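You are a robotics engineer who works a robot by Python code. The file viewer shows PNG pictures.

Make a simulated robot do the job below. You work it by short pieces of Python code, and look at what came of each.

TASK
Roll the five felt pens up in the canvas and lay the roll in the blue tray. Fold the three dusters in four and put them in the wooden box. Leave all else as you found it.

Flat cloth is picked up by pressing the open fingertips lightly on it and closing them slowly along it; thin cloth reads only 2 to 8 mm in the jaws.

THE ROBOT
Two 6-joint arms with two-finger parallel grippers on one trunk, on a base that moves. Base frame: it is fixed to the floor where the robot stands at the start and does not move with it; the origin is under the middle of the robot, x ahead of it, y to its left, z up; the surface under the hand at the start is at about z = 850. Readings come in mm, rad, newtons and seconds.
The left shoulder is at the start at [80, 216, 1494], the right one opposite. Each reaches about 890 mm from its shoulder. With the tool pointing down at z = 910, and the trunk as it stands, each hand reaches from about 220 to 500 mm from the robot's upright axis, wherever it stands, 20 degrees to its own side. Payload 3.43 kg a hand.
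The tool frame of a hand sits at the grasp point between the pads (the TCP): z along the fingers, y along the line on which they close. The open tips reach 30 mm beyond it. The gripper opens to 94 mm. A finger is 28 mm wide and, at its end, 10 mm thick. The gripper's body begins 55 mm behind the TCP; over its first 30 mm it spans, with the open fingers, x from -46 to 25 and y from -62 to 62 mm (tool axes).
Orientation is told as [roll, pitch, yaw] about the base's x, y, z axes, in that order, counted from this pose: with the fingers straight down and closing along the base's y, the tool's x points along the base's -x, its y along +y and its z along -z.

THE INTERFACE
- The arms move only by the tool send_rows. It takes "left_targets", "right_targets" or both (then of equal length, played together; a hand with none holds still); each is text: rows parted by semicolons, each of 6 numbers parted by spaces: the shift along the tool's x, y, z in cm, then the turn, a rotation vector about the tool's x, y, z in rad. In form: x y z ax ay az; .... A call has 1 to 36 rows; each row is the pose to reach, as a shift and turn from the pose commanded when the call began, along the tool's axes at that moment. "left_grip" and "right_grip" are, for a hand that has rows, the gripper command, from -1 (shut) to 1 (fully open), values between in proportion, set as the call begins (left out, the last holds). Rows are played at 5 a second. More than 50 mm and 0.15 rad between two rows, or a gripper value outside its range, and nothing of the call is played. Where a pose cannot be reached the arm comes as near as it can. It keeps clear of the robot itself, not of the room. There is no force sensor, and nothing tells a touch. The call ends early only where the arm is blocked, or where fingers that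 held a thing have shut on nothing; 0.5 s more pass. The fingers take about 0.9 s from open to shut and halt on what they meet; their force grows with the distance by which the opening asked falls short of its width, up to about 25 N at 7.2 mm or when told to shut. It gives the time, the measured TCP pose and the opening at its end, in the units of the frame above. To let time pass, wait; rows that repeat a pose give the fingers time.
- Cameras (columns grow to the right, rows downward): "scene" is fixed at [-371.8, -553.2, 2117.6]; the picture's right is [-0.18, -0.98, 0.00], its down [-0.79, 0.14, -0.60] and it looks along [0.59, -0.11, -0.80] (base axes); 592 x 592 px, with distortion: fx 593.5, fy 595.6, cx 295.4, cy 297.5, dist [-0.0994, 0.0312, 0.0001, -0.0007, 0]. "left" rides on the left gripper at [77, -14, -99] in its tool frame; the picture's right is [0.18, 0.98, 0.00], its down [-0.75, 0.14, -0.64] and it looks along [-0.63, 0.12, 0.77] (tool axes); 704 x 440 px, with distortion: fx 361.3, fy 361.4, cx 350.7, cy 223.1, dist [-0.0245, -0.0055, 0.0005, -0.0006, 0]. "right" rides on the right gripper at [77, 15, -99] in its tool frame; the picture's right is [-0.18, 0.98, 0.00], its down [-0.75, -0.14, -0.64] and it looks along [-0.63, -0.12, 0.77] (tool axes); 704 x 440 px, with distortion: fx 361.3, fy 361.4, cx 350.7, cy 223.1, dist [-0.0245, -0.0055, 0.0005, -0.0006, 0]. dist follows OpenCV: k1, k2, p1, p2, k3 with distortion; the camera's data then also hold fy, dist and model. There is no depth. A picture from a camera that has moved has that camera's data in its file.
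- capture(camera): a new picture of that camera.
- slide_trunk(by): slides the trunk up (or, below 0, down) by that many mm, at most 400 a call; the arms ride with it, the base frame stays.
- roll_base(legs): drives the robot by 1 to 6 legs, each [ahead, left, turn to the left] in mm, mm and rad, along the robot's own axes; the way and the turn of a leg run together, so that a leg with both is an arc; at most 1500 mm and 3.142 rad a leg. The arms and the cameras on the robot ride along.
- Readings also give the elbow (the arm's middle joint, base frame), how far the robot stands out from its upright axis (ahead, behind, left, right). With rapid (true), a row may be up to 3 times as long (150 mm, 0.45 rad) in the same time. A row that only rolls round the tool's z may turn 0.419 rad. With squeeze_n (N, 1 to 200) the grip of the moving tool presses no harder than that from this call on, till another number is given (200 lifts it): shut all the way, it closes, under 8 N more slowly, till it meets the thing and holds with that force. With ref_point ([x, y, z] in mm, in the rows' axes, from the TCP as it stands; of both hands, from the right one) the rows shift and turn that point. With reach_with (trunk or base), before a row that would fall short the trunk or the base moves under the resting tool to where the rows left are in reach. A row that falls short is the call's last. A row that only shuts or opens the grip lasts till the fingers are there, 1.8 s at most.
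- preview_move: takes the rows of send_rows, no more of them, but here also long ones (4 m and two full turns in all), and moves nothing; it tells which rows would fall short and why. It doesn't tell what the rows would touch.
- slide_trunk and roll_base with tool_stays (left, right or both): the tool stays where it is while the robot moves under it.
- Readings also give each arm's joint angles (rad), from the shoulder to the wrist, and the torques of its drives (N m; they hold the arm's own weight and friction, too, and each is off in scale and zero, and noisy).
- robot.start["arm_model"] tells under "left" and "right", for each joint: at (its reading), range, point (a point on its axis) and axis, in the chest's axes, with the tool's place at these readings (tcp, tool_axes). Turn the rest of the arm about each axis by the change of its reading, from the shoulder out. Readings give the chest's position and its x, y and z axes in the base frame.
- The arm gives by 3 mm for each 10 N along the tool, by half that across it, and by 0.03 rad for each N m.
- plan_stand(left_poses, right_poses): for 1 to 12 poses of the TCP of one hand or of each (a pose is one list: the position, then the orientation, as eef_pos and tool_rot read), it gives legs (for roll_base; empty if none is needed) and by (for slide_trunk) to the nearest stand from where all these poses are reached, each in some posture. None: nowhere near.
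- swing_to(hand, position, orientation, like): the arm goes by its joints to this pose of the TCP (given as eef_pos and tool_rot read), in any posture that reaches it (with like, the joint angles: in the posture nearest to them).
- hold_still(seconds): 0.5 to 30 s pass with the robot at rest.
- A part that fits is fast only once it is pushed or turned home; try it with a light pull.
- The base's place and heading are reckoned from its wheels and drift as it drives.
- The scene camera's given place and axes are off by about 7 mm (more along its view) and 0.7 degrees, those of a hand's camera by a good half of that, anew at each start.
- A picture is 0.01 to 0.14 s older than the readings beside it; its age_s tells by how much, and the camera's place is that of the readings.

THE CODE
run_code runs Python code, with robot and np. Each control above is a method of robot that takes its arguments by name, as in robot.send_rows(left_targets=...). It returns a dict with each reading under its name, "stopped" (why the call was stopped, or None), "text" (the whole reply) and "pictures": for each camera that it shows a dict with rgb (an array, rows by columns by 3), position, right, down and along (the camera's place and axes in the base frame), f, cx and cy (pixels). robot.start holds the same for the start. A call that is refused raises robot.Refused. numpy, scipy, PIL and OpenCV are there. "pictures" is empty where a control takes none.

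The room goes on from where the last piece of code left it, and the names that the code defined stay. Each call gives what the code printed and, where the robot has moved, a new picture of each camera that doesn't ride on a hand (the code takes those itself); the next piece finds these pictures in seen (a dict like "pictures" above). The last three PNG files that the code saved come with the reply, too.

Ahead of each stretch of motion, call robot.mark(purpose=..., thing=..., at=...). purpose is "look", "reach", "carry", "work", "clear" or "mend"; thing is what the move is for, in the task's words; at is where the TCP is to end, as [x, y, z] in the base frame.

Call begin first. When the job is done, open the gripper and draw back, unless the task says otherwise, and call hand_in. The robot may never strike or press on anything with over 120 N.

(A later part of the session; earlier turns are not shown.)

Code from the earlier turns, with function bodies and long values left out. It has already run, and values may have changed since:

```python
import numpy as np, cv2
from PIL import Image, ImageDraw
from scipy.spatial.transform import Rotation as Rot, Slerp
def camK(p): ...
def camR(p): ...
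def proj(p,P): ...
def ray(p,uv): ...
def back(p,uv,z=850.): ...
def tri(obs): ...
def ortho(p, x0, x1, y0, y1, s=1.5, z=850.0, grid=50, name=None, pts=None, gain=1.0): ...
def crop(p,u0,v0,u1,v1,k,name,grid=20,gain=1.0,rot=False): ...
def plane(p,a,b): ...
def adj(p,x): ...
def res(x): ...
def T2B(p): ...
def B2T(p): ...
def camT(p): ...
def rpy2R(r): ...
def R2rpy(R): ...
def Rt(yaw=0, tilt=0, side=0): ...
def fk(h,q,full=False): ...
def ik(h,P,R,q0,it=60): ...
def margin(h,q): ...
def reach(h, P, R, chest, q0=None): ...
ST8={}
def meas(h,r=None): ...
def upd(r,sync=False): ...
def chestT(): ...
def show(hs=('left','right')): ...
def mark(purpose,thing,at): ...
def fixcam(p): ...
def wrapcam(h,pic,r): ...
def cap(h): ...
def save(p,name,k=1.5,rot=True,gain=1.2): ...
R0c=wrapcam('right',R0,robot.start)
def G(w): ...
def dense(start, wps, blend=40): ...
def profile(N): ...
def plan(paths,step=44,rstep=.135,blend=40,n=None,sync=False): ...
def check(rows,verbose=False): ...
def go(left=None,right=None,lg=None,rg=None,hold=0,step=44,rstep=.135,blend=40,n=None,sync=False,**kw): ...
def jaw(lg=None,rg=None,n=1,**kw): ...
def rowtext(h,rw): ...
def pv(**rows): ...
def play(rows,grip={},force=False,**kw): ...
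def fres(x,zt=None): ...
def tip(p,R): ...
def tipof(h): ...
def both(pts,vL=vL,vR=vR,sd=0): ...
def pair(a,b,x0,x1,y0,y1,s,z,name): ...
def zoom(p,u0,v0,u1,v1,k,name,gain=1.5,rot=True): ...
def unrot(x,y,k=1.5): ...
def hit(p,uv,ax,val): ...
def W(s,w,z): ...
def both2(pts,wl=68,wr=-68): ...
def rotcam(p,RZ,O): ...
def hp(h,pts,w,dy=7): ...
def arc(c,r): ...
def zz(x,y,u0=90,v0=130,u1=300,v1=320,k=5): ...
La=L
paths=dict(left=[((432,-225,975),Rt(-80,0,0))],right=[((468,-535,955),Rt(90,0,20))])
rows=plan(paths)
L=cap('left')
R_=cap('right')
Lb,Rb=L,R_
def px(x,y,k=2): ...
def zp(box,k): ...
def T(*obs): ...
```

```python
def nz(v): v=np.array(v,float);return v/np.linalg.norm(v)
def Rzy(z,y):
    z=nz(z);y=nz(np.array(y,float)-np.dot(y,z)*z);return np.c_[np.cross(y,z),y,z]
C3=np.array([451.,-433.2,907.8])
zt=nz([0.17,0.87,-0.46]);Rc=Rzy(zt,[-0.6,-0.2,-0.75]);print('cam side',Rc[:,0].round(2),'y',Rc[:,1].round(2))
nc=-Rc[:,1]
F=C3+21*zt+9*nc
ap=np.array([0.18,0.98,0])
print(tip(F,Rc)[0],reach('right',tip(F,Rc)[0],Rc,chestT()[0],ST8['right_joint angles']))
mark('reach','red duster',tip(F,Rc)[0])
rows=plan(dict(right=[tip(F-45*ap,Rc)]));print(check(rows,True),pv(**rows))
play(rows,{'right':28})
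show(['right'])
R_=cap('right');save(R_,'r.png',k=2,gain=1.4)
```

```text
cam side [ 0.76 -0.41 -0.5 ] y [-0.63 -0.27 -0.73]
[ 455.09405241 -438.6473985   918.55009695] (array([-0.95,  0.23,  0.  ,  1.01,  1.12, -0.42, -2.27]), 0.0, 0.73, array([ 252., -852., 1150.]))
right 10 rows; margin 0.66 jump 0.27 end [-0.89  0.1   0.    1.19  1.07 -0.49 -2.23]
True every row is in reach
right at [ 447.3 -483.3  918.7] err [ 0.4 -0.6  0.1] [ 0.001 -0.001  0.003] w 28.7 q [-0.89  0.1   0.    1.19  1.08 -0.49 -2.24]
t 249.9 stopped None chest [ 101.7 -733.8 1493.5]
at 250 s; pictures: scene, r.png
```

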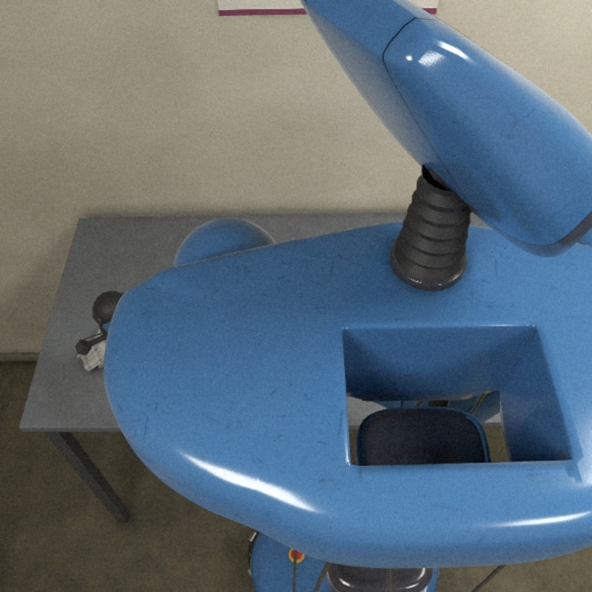

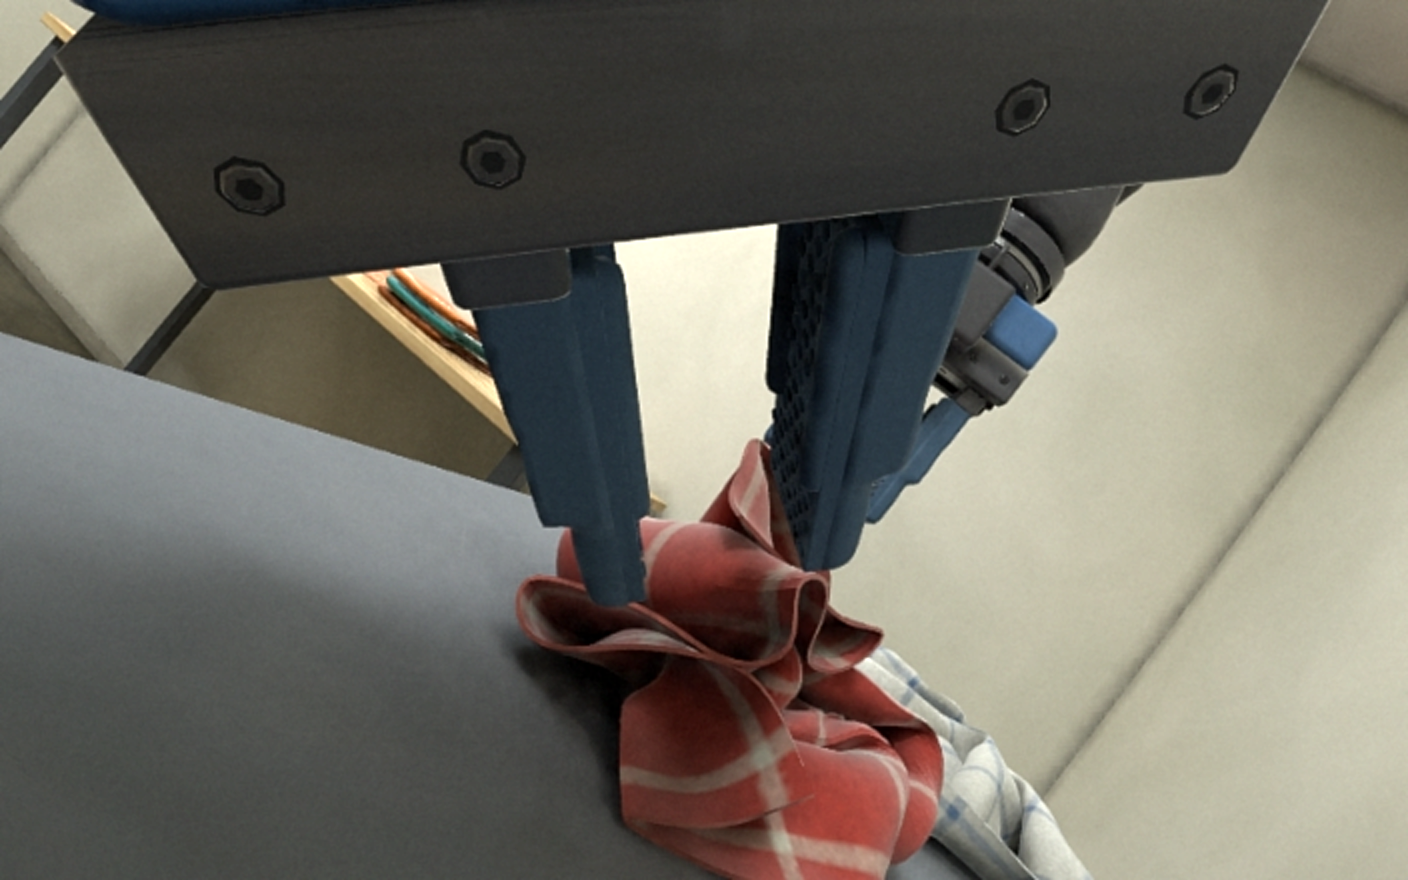

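```python
def ov(p,pts,name,box=None,k=5,gain=1.3,lines=()):
    box=box or (0,0,704,440);u0,v0,u1,v1=box
    zoom(p,u0,v0,u1,v1,k,name,gain=gain)
    I=Image.open(name);D=ImageDraw.Draw(I)
    f=lambda P:[((u1-uv[0]-.5)*k-.5,(v1-uv[1]-.5)*k-.5) for uv in np.atleast_2d(proj(p,np.array(P,float)))]
    for i,(x,y) in enumerate(f(pts) if len(pts) else []):
        D.ellipse([x-4,y-4,x+4,y+4],outline=(0,255,255),width=2);D.text((x+6,y-6),str(i),fill=(0,255,255))
    for l in lines: D.line(f(l),fill=(255,255,0),width=1)
    I.save(name)
def pads(F,R,w):
    return [[F+R@np.array([x,s*w/2,z]) for x,z in((-14,-25),(-14,0),(14,0),(14,-25))] for s in(-1,1)]
ov(R_,[C3,[495.9,-382.4,906.4],[435.4,-394.6,926.1]],'a.png',(240,80,460,250),5,1.8,pads(F,Rc,28))
ov(Rb,[C3],'b.png',(280,130,450,310),5,1.5,pads(F,Rc,28))
```

```text
at 250 s; pictures: a.png, b.png
```

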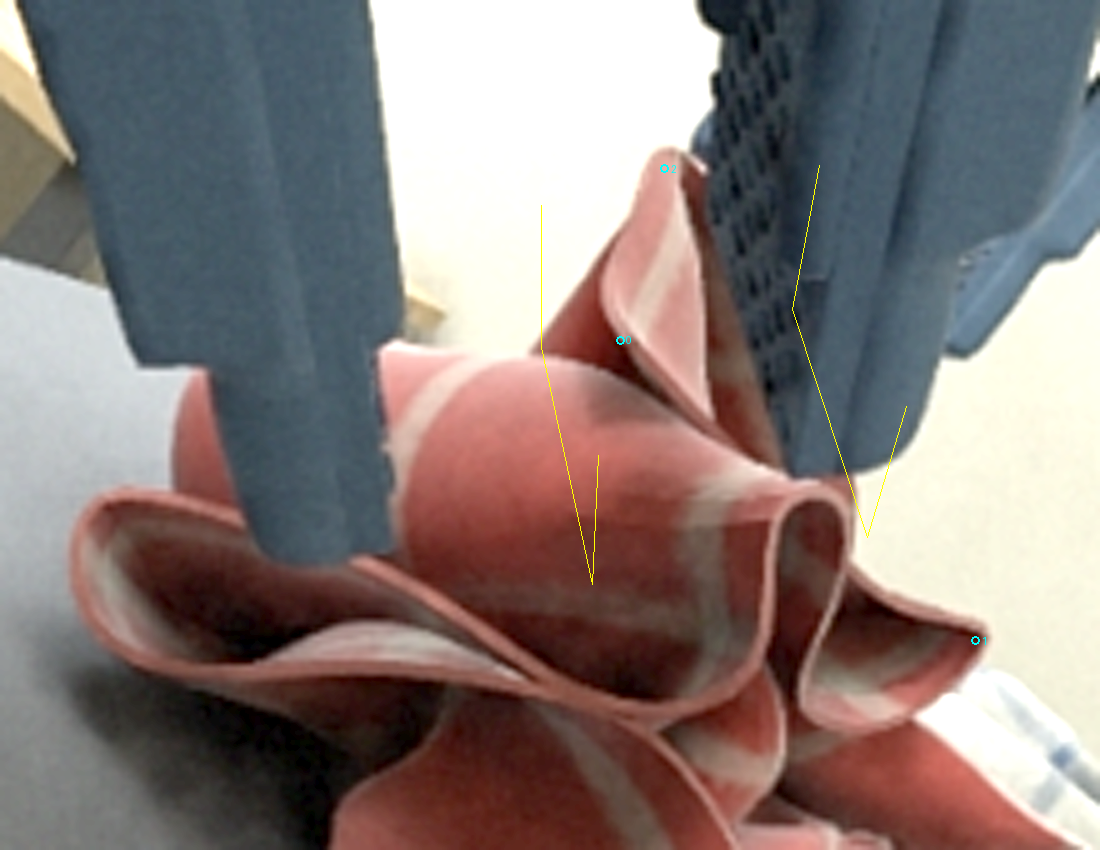

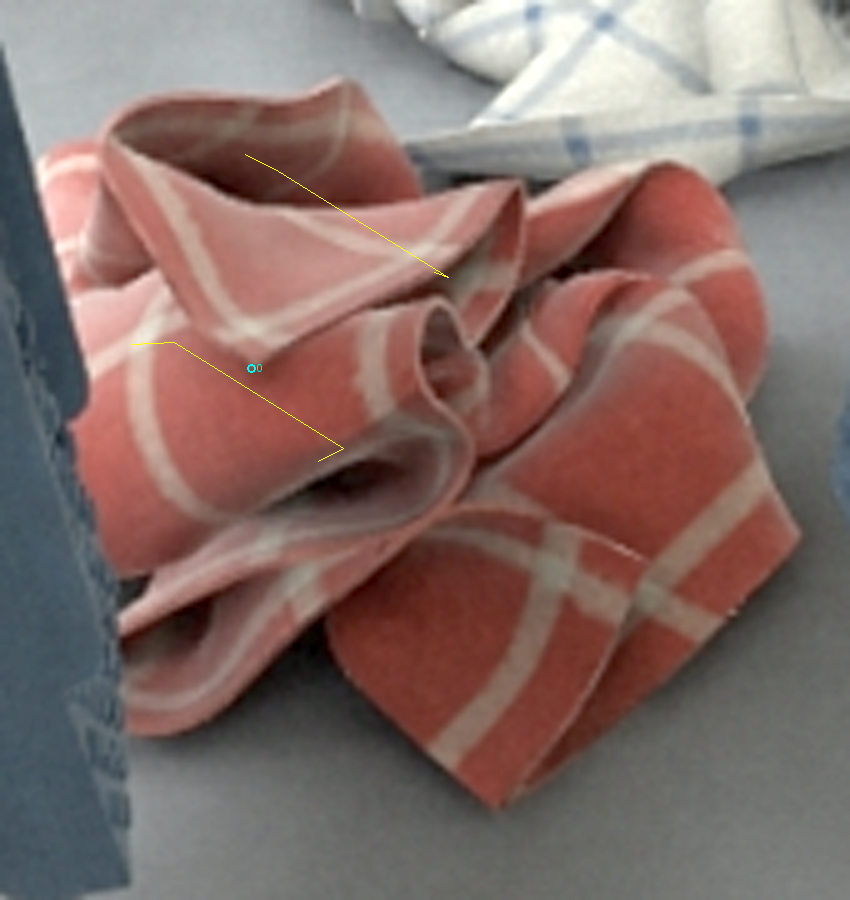

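```python
F=C3+21*zt+8*nc-5*Rc[:,0]
go(right=[tip(F-26*zt-3*nc,Rc),tip(F,Rc)],step=16,blend=10)
show(['right'])
R_=cap('right');ov(R_,[C3],'a.png',(240,80,460,290),5,1.8)
```

```text
right at [ 451.  -437.2  920.7] err [ 0.4 -0.4  0.4] [ 0.001 -0.001  0.005] w 28.7 q [-0.95  0.22  0.    1.03  1.1  -0.42 -2.24]
t 251.1 stopped None chest [ 101.8 -733.7 1493.5]
at 251 s; pictures: scene, a.png
```

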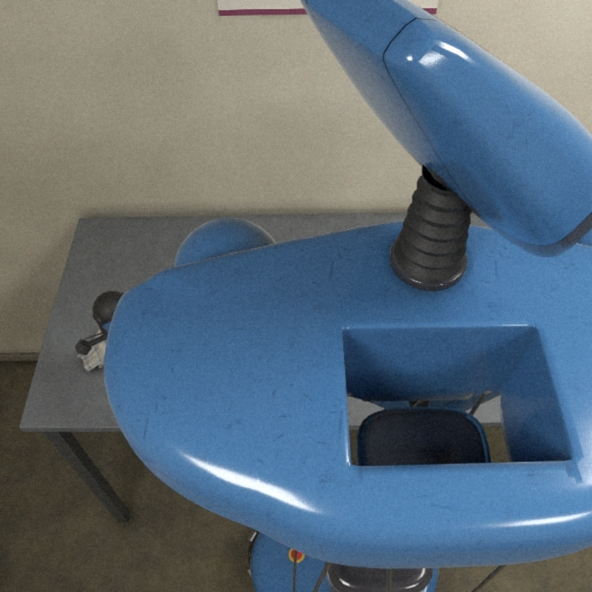

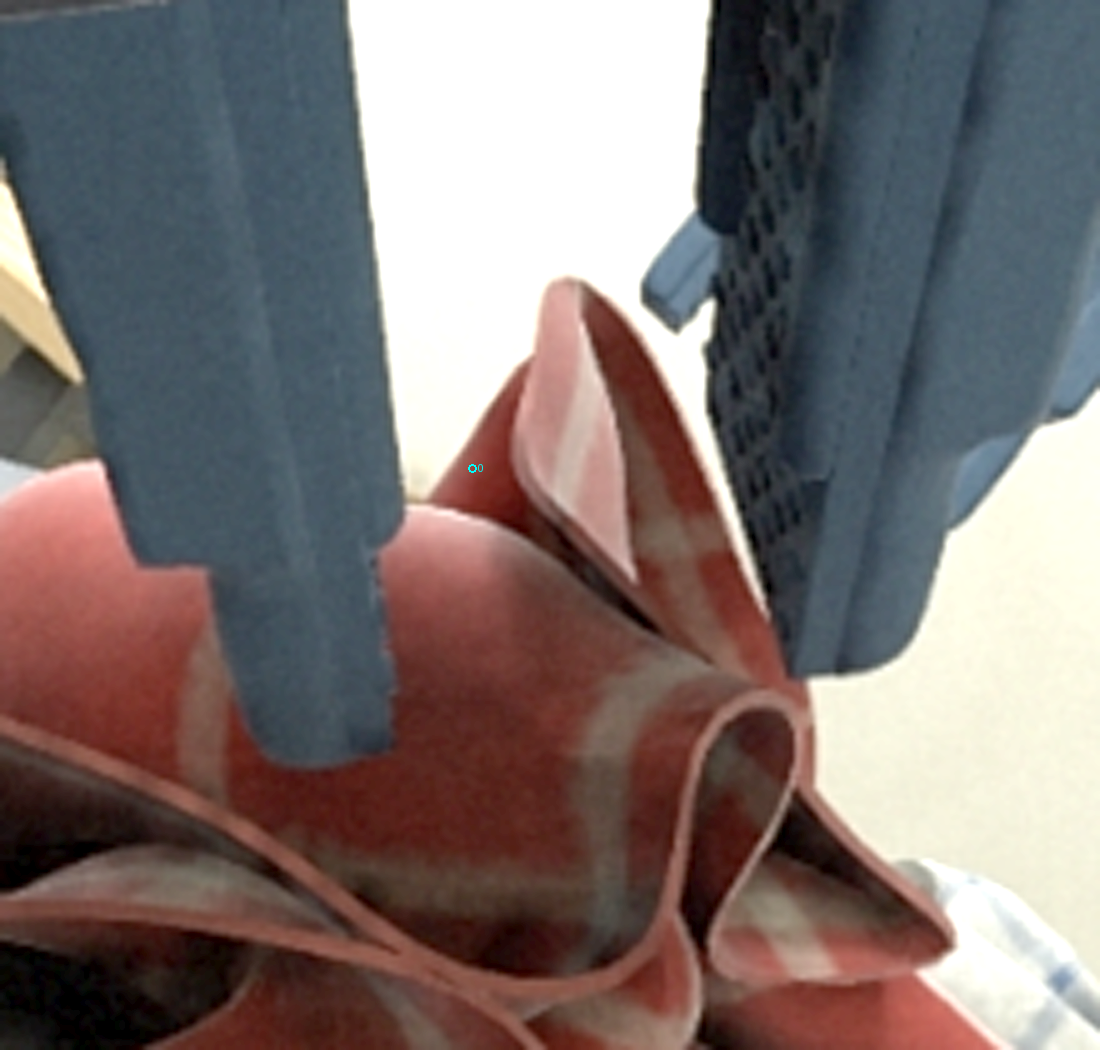

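```python
z_=zp((240,80,460,290),5)
ov(R_,[C3,[495.9,-382.4,906.4],[435.4,-394.6,926.1],[475,-459.9,850.3]],'a.png',(200,0,500,290),3.5,1.8,pads(*tipof('right')[:1] if False else (F,Rc),28) if False else pads(F,Rc,28))
L=cap('left');save(L,'l.png',k=2,gain=1.1)
ortho(L,380,520,-330,-180,s=6,z=852,grid=10,name='b.png',gain=1.2)
```

```text
at 251 s; pictures: a.png, l.png, b.png
```

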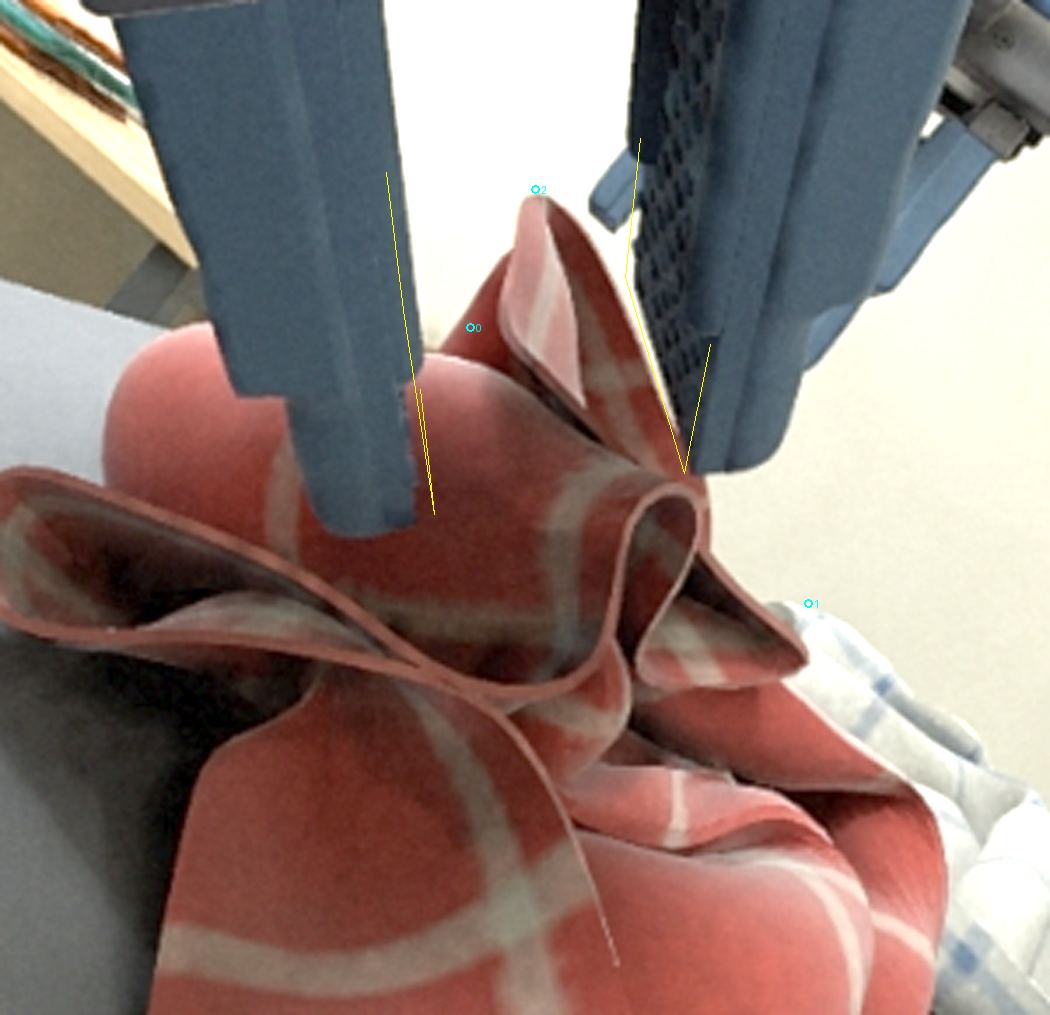

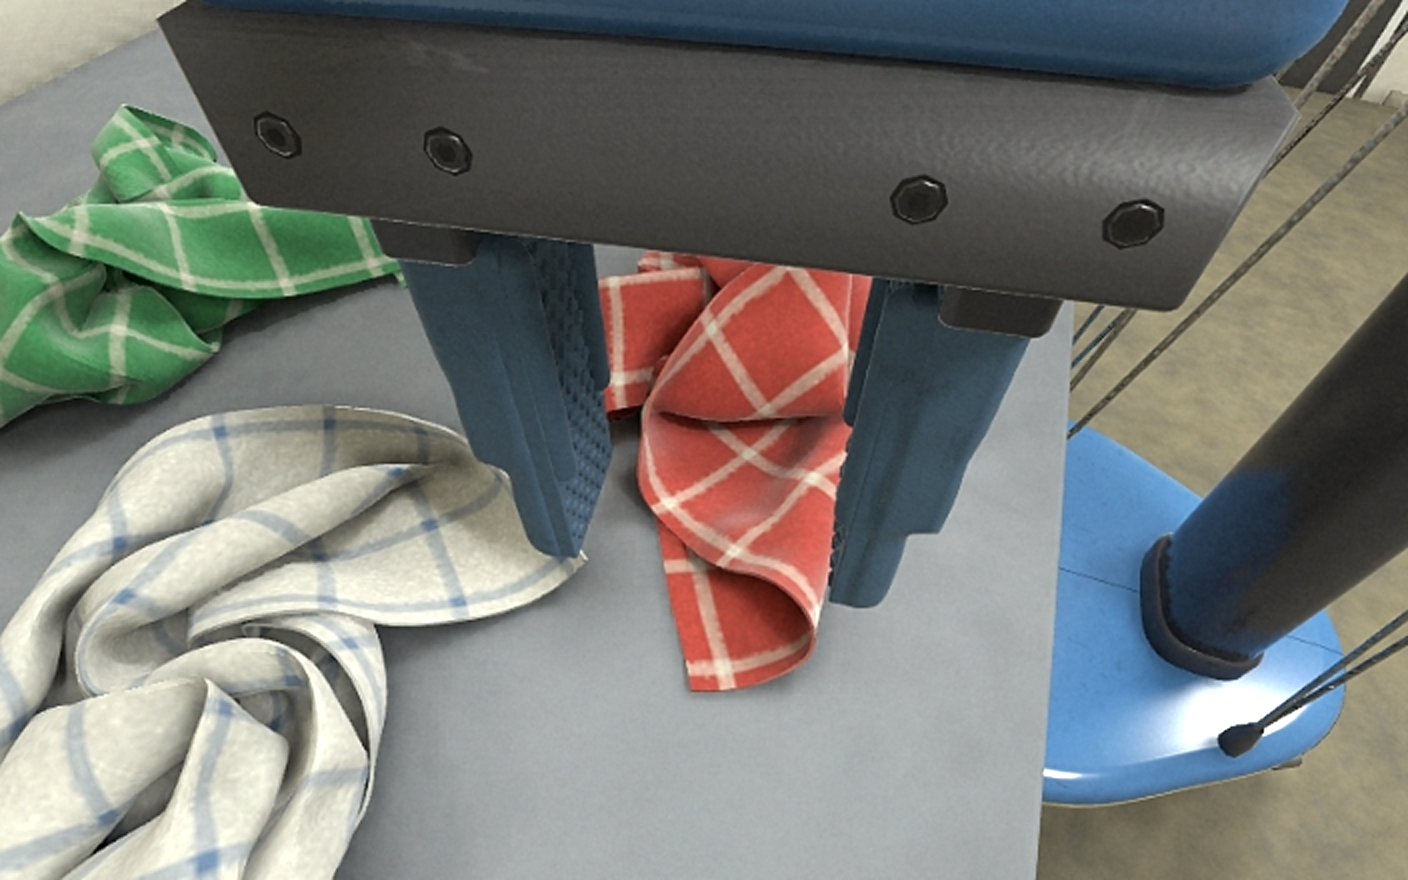

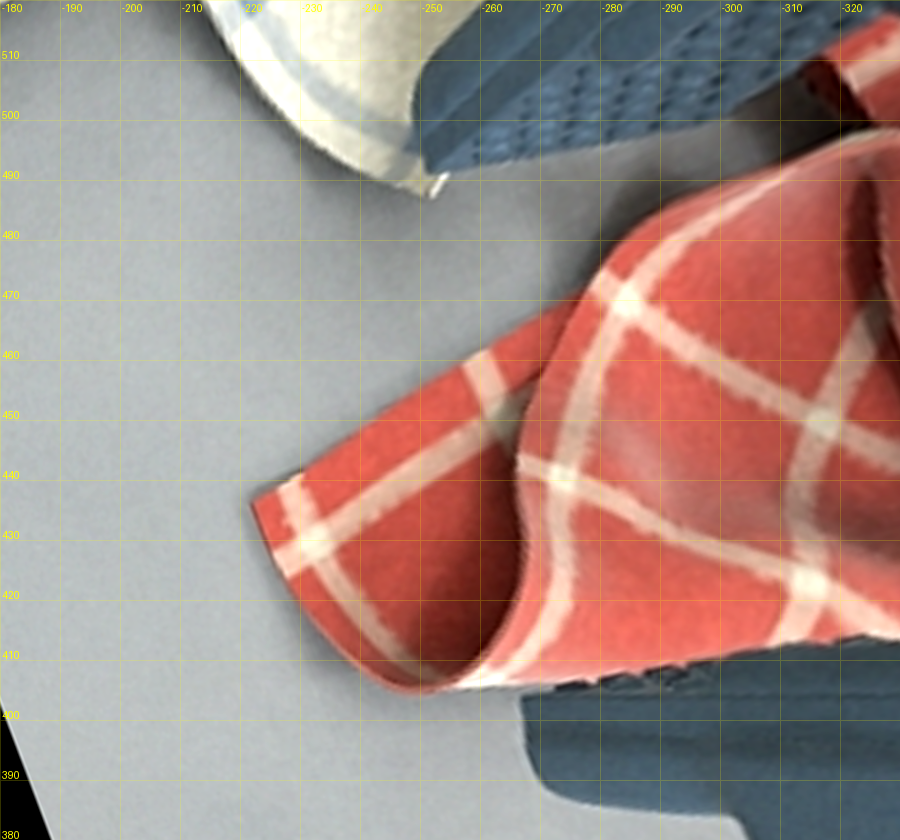

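```python
F2=F+np.array([1,4,1])
go(right=[tip(F2,Rc)],rg=0,n=3,squeeze_n=20)
show(['right'])
R_=cap('right');ov(R_,[C3],'a.png',(200,0,500,290),3.5,1.8)
```

```text
right at [ 451.1 -433.5  921.6] err [-0.6 -0.6  0.3] [0.001 0.001 0.004] w 2.9 q [-0.96  0.23  0.    1.02  1.09 -0.42 -2.23]
t 252.6 stopped None chest [ 101.6 -733.8 1493.5]
at 253 s; pictures: scene, a.png
```

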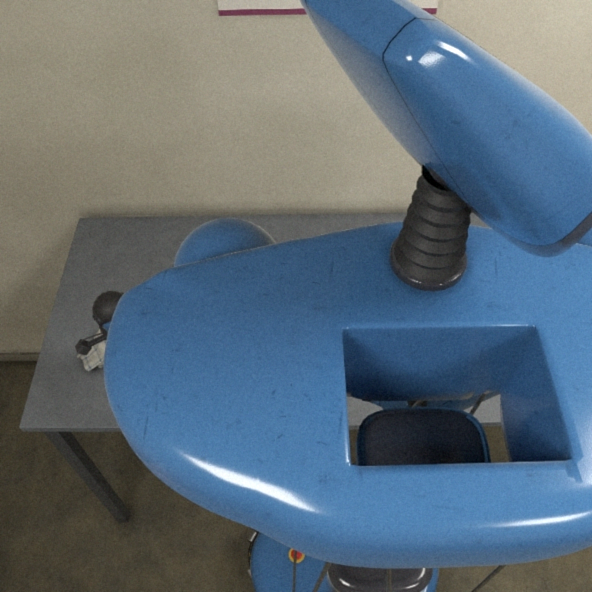

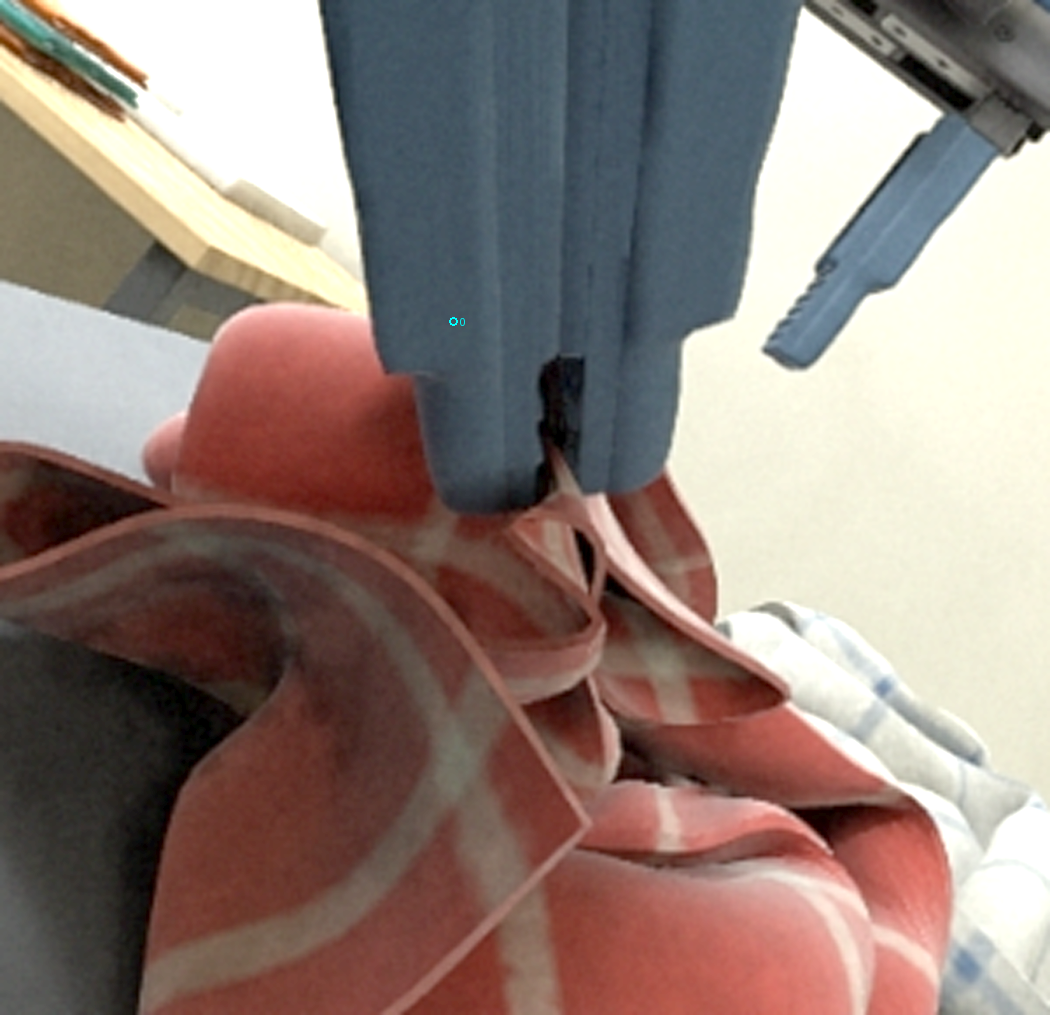

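```python
mark('work','red duster',(455,-480,1010))
R1=Rot.from_matrix(np.array([Rc,Rt(90,10,40)]));R1=Slerp([0,1],R1)(0.4).as_matrix()
try: go(right=[tip(F2+[0,-12,45],R1)],step=20)
except RuntimeError as e: print(e)
show(['right'])
R_=cap('right');save(R_,'r.png',k=2,gain=1.5);L=cap('left');save(L,'l.png',k=2,gain=1.1)
```

```text
right 3 rows; margin 0.88 jump 0.46 end [-0.99  0.17  0.    1.35  0.45 -0.65 -1.27]
right at [ 450.6 -443.3  969.8] err [-0.1 -1.  -0.2] [ 0.002 -0.004  0.006] w 2.9 q [-0.98  0.17  0.    1.35  0.46 -0.65 -1.28]
t 254.0 stopped None chest [ 101.7 -733.7 1493.5]
at 254 s; pictures: scene, r.png, l.png
```

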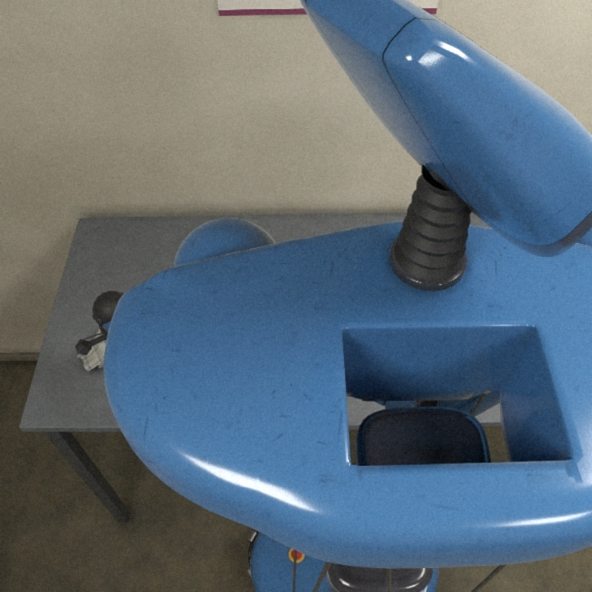

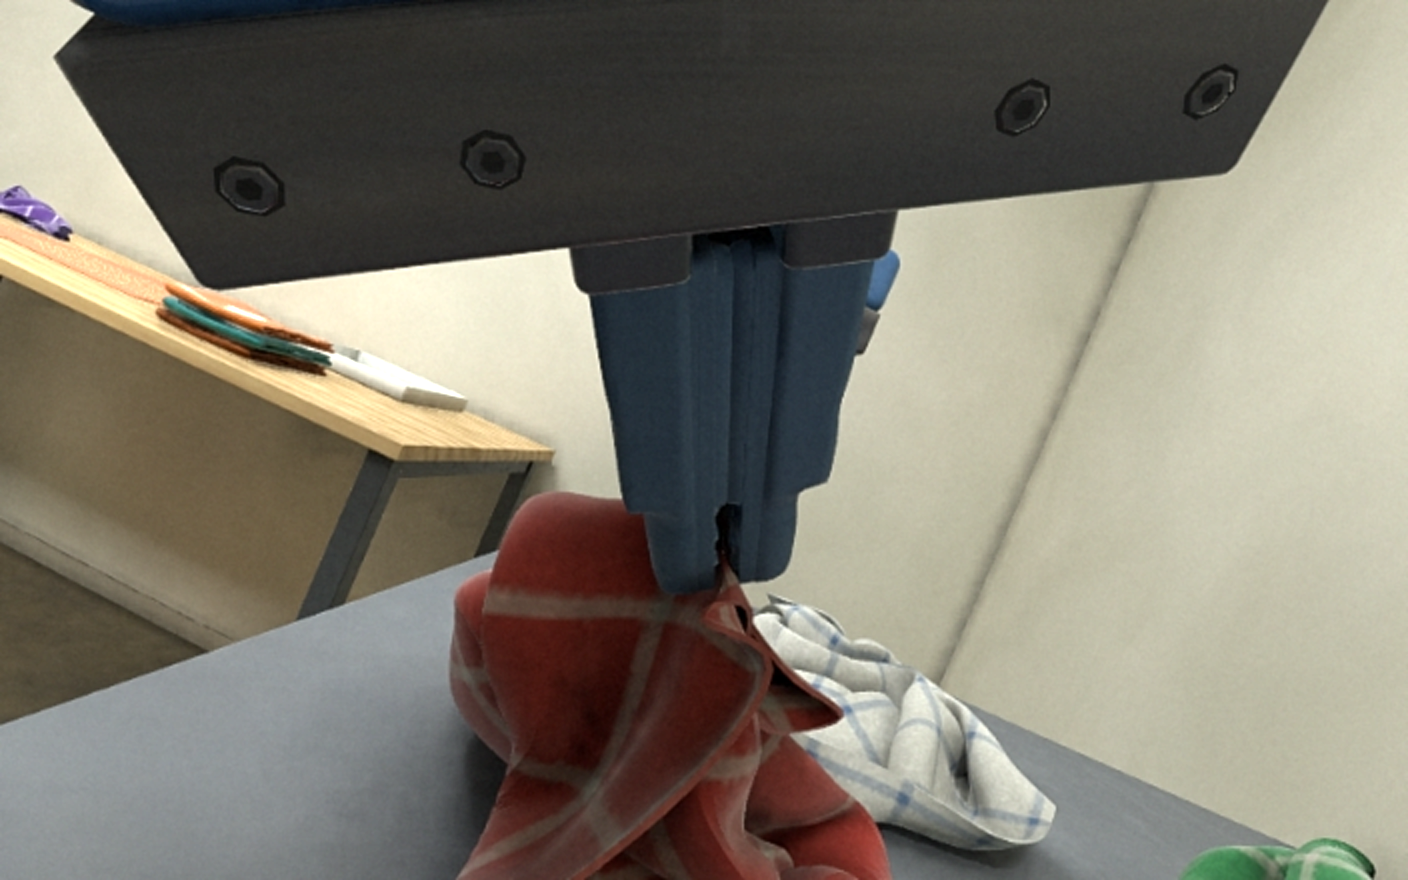

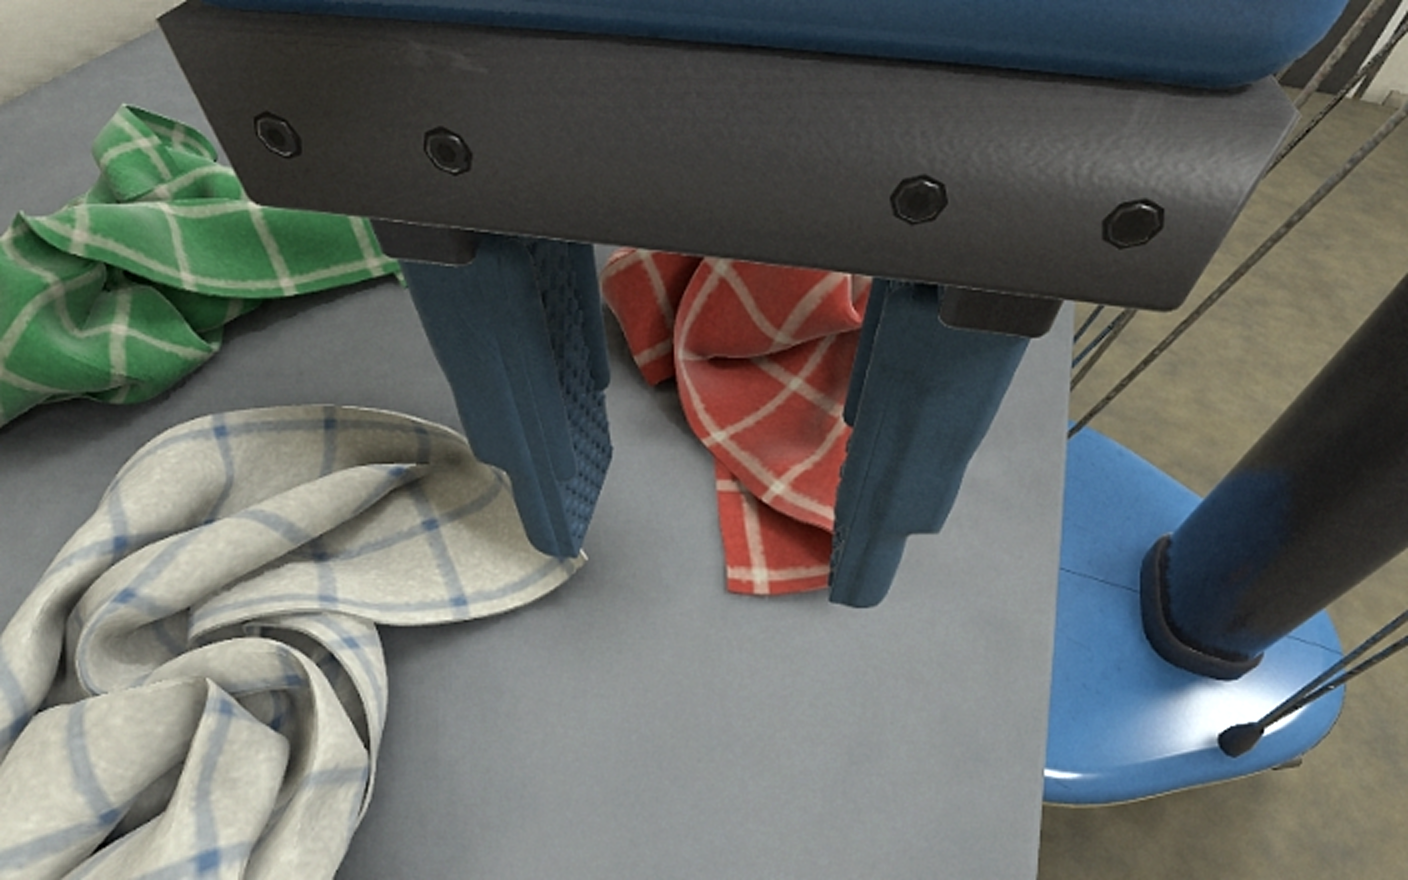

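```python
ortho(L,360,520,-360,-190,s=5.5,z=852,grid=10,name='b.png',gain=1.2)
```

```text
at 254 s; pictures: b.png
```

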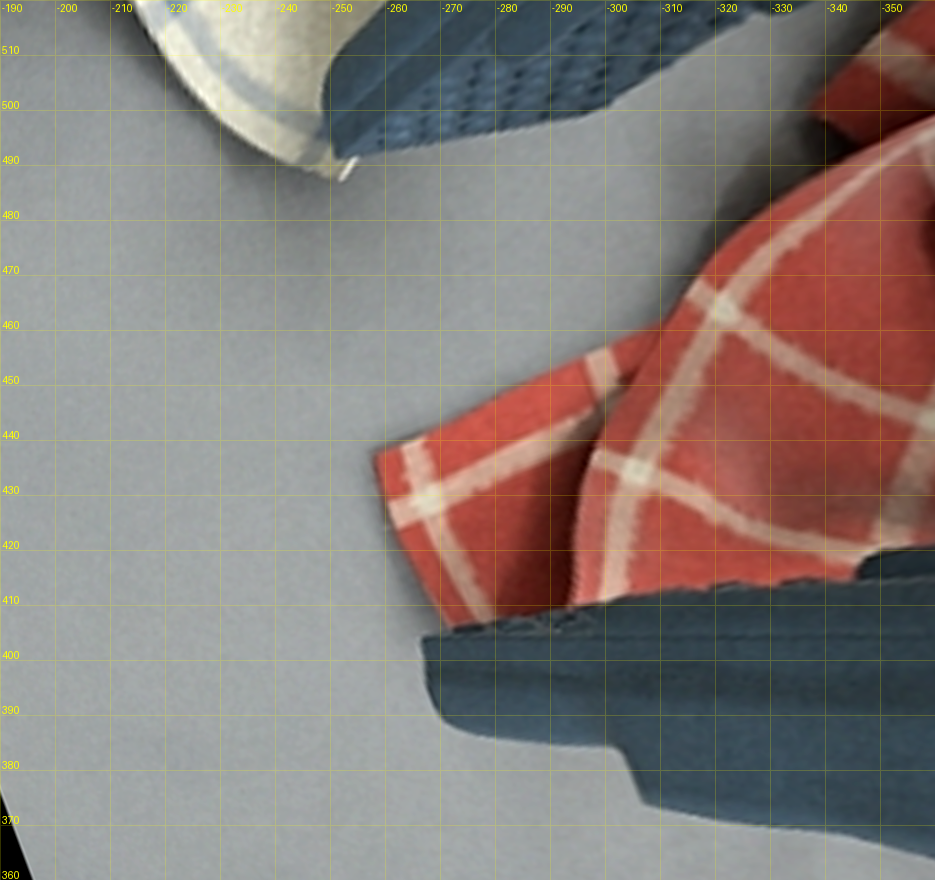

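```python
RLc=Rt(-66)
pc=np.array([428.3,-263.6,879.8])
mark('reach','red duster',pc)
go(left=[(pc+[0,6,40],RLc),(pc+[0,0,6],RLc)],lg=30,blend=15)
go(left=[(pc,RLc)],n=2)
show(['left'])
L=cap('left');zoom(L,220,60,480,280,4,'a.png',gain=1.2)
jaw(lg=0,squeeze_n=7)
show(['left'])
L=cap('left');zoom(L,220,60,480,280,4,'b.png',gain=1.2)
```

```text
left at [ 428.6 -263.4  881.6] err [0.3 0.2 1.8] [-0.003 -0.001 -0.004] w 30.4 q [ 0.8   0.01  0.    1.54  0.   -1.55 -1.96]
t 256.0 stopped None chest [ 101.5 -734.  1493.6]
left at [ 429.3 -263.4  881.9] err [1.  0.2 2.1] [ 0.001  0.003 -0.003] w 6.8 q [ 0.79  0.01  0.    1.54 -0.   -1.55 -1.95]
t 258.3 stopped None chest [ 101.2 -734.3 1493.4]
at 258 s; pictures: scene, a.png, b.png
```

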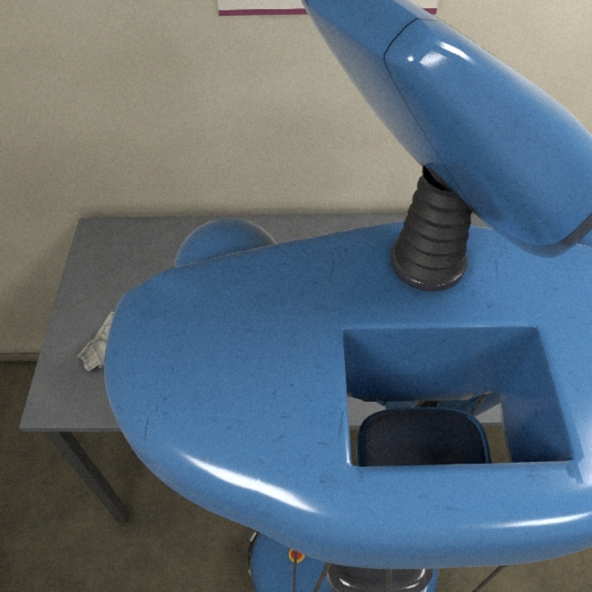

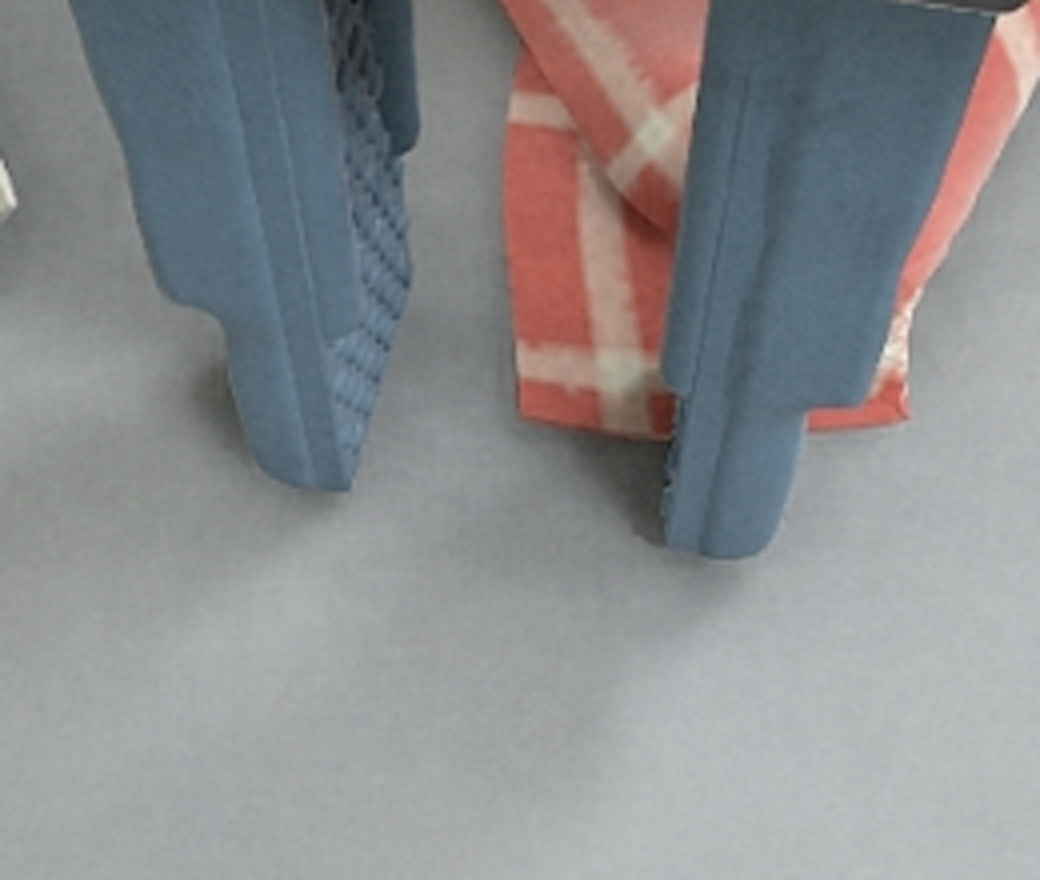

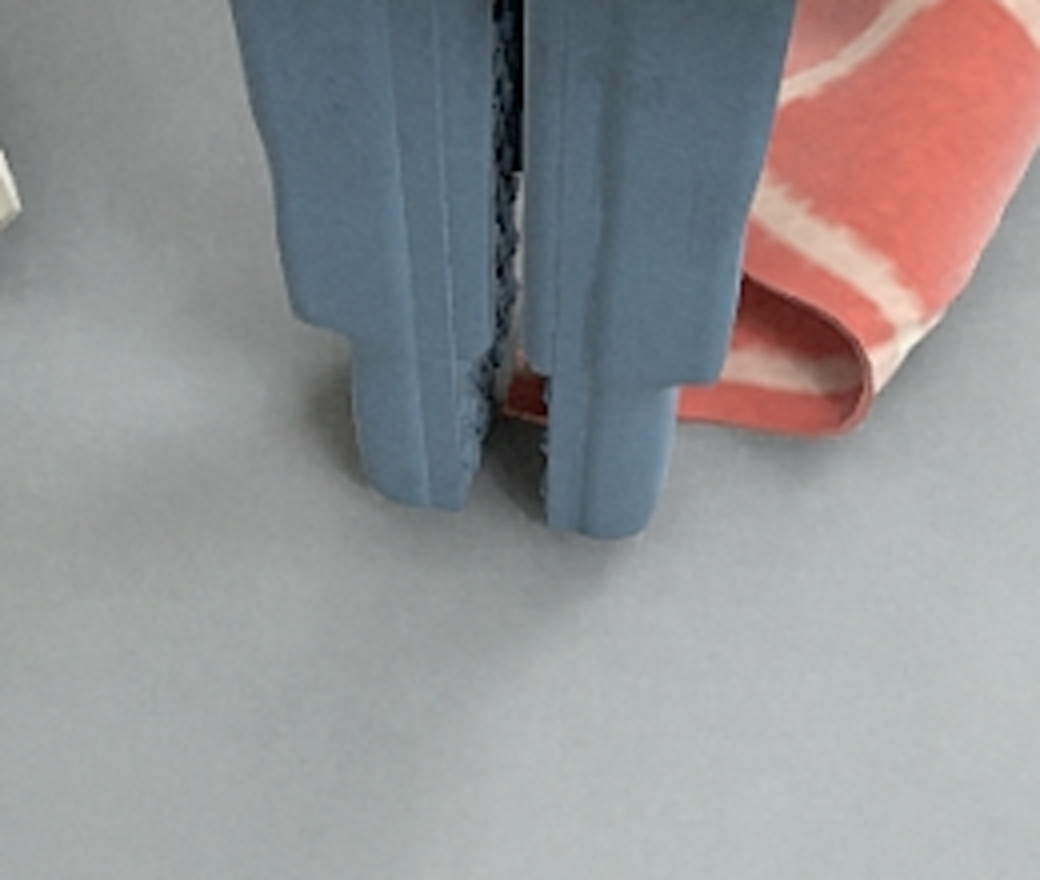

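```python
mark('work','red duster',(410,-510,968))
R2_=Rt(100,5,40)
rows=plan(dict(right=[tip((412,-490,945),R2_)]),step=25);print(check(rows,True),pv(**rows))
try: play(rows)
except RuntimeError as e: print(e)
show()
R_=cap('right');save(R_,'r.png',k=2,gain=1.5);L=cap('left');save(L,'l.png',k=2,gain=1.1)
```

```text
right 5 rows; margin 0.88 jump 0.12 end [-0.97  0.05  0.    1.61  0.35 -1.04 -0.86]
True every row is in reach
left at [ 429.1 -263.4  881.8] err [0.8 0.2 2. ] [-0.002  0.004 -0.003] w 6.7 q [ 0.79  0.01  0.    1.54  0.   -1.55 -1.95]
right at [ 409.7 -510.2  968. ] err [ 0.1 -1.   0.1] [-0.002  0.001  0.004] w 2.9 q [-0.96  0.05  0.    1.61  0.35 -1.04 -0.86]
t 259.9 stopped None chest [ 101.5 -734.4 1493.4]
at 260 s; pictures: scene, r.png, l.png
```

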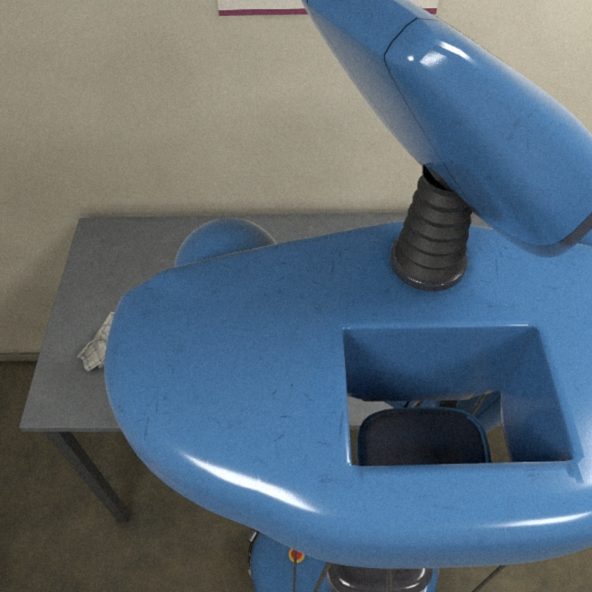

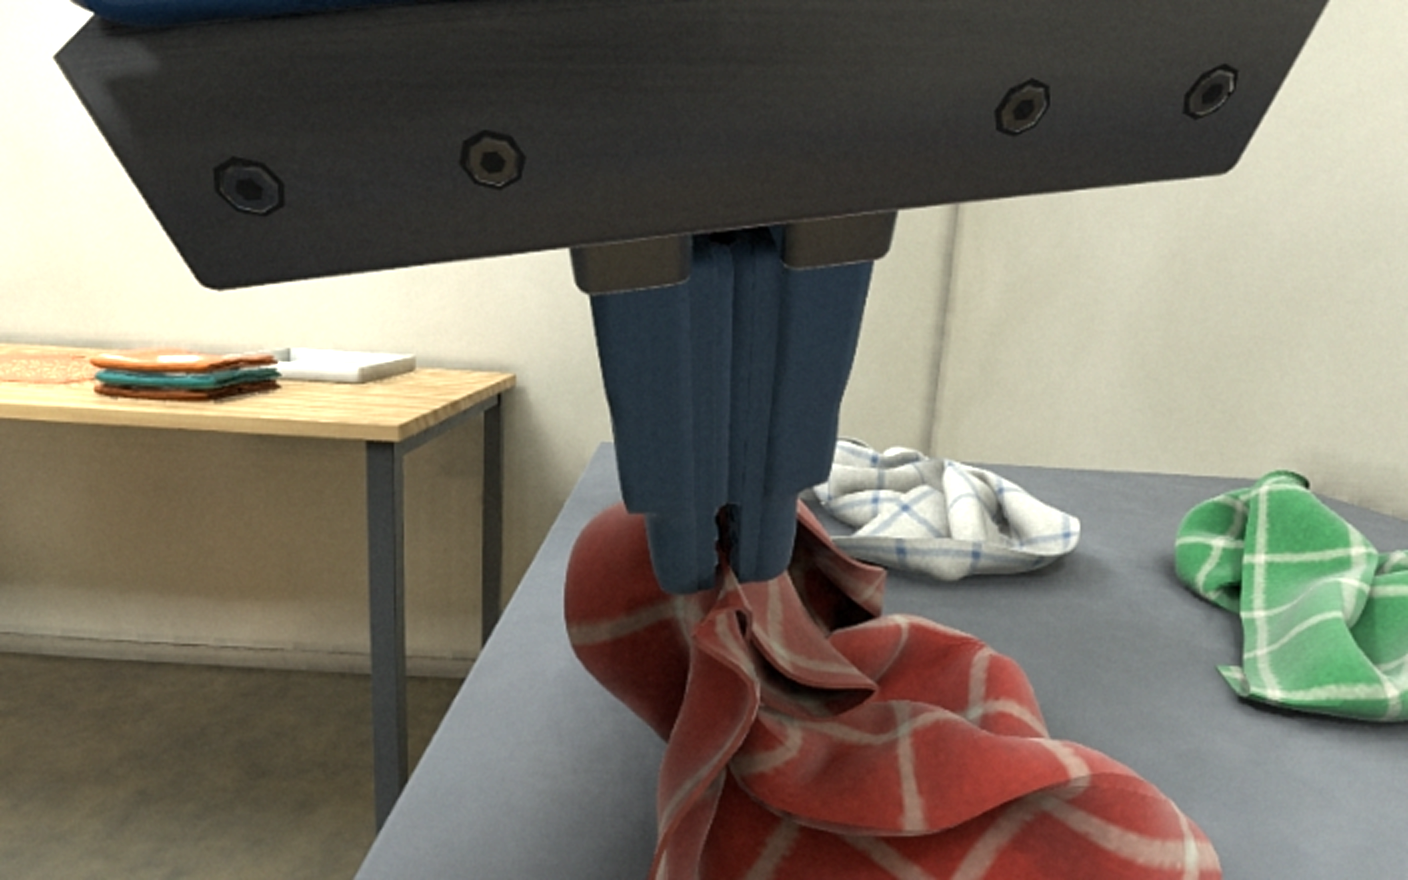

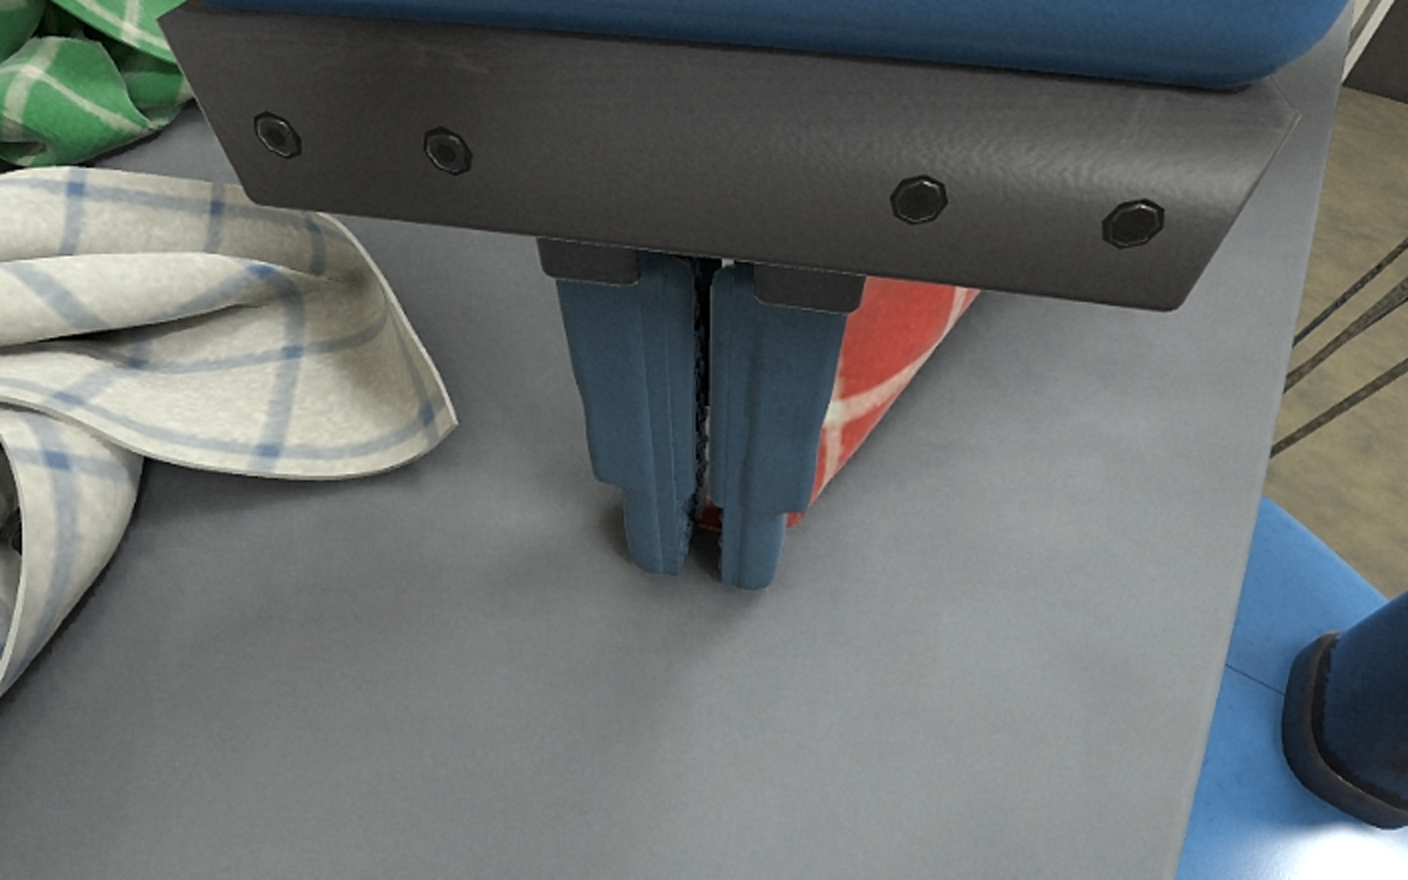

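```python
mark('mend','red duster',pc)
go(left=[(pc+[0,0,6],RLc)],n=2)
go(left=[(pc+[-6,4,30],RLc)],lg=44,n=3,squeeze_n=20)
show(['left'])
L=cap('left');zoom(L,220,60,480,310,4,'a.png',gain=1.2)
ortho(L,370,490,-350,-220,s=7,z=852,grid=10,name='b.png',gain=1.2)
```

```text
NOTE ['stopped in row 2 (left hand): the held thing left the tool; the commanded pose is now the measured one']
Traceback (most recent call last):
  File "code107", line 2, in <module>
    go(left=[(pc+[0,0,6],RLc)],n=2)
    ~~^^^^^^^^^^^^^^^^^^^^^^^^^^^^^
RuntimeError: ended early: stopped in row 2 (left hand): the held thing left the tool; the commanded pose is now the measured one
at 261 s; pictures: scene
```

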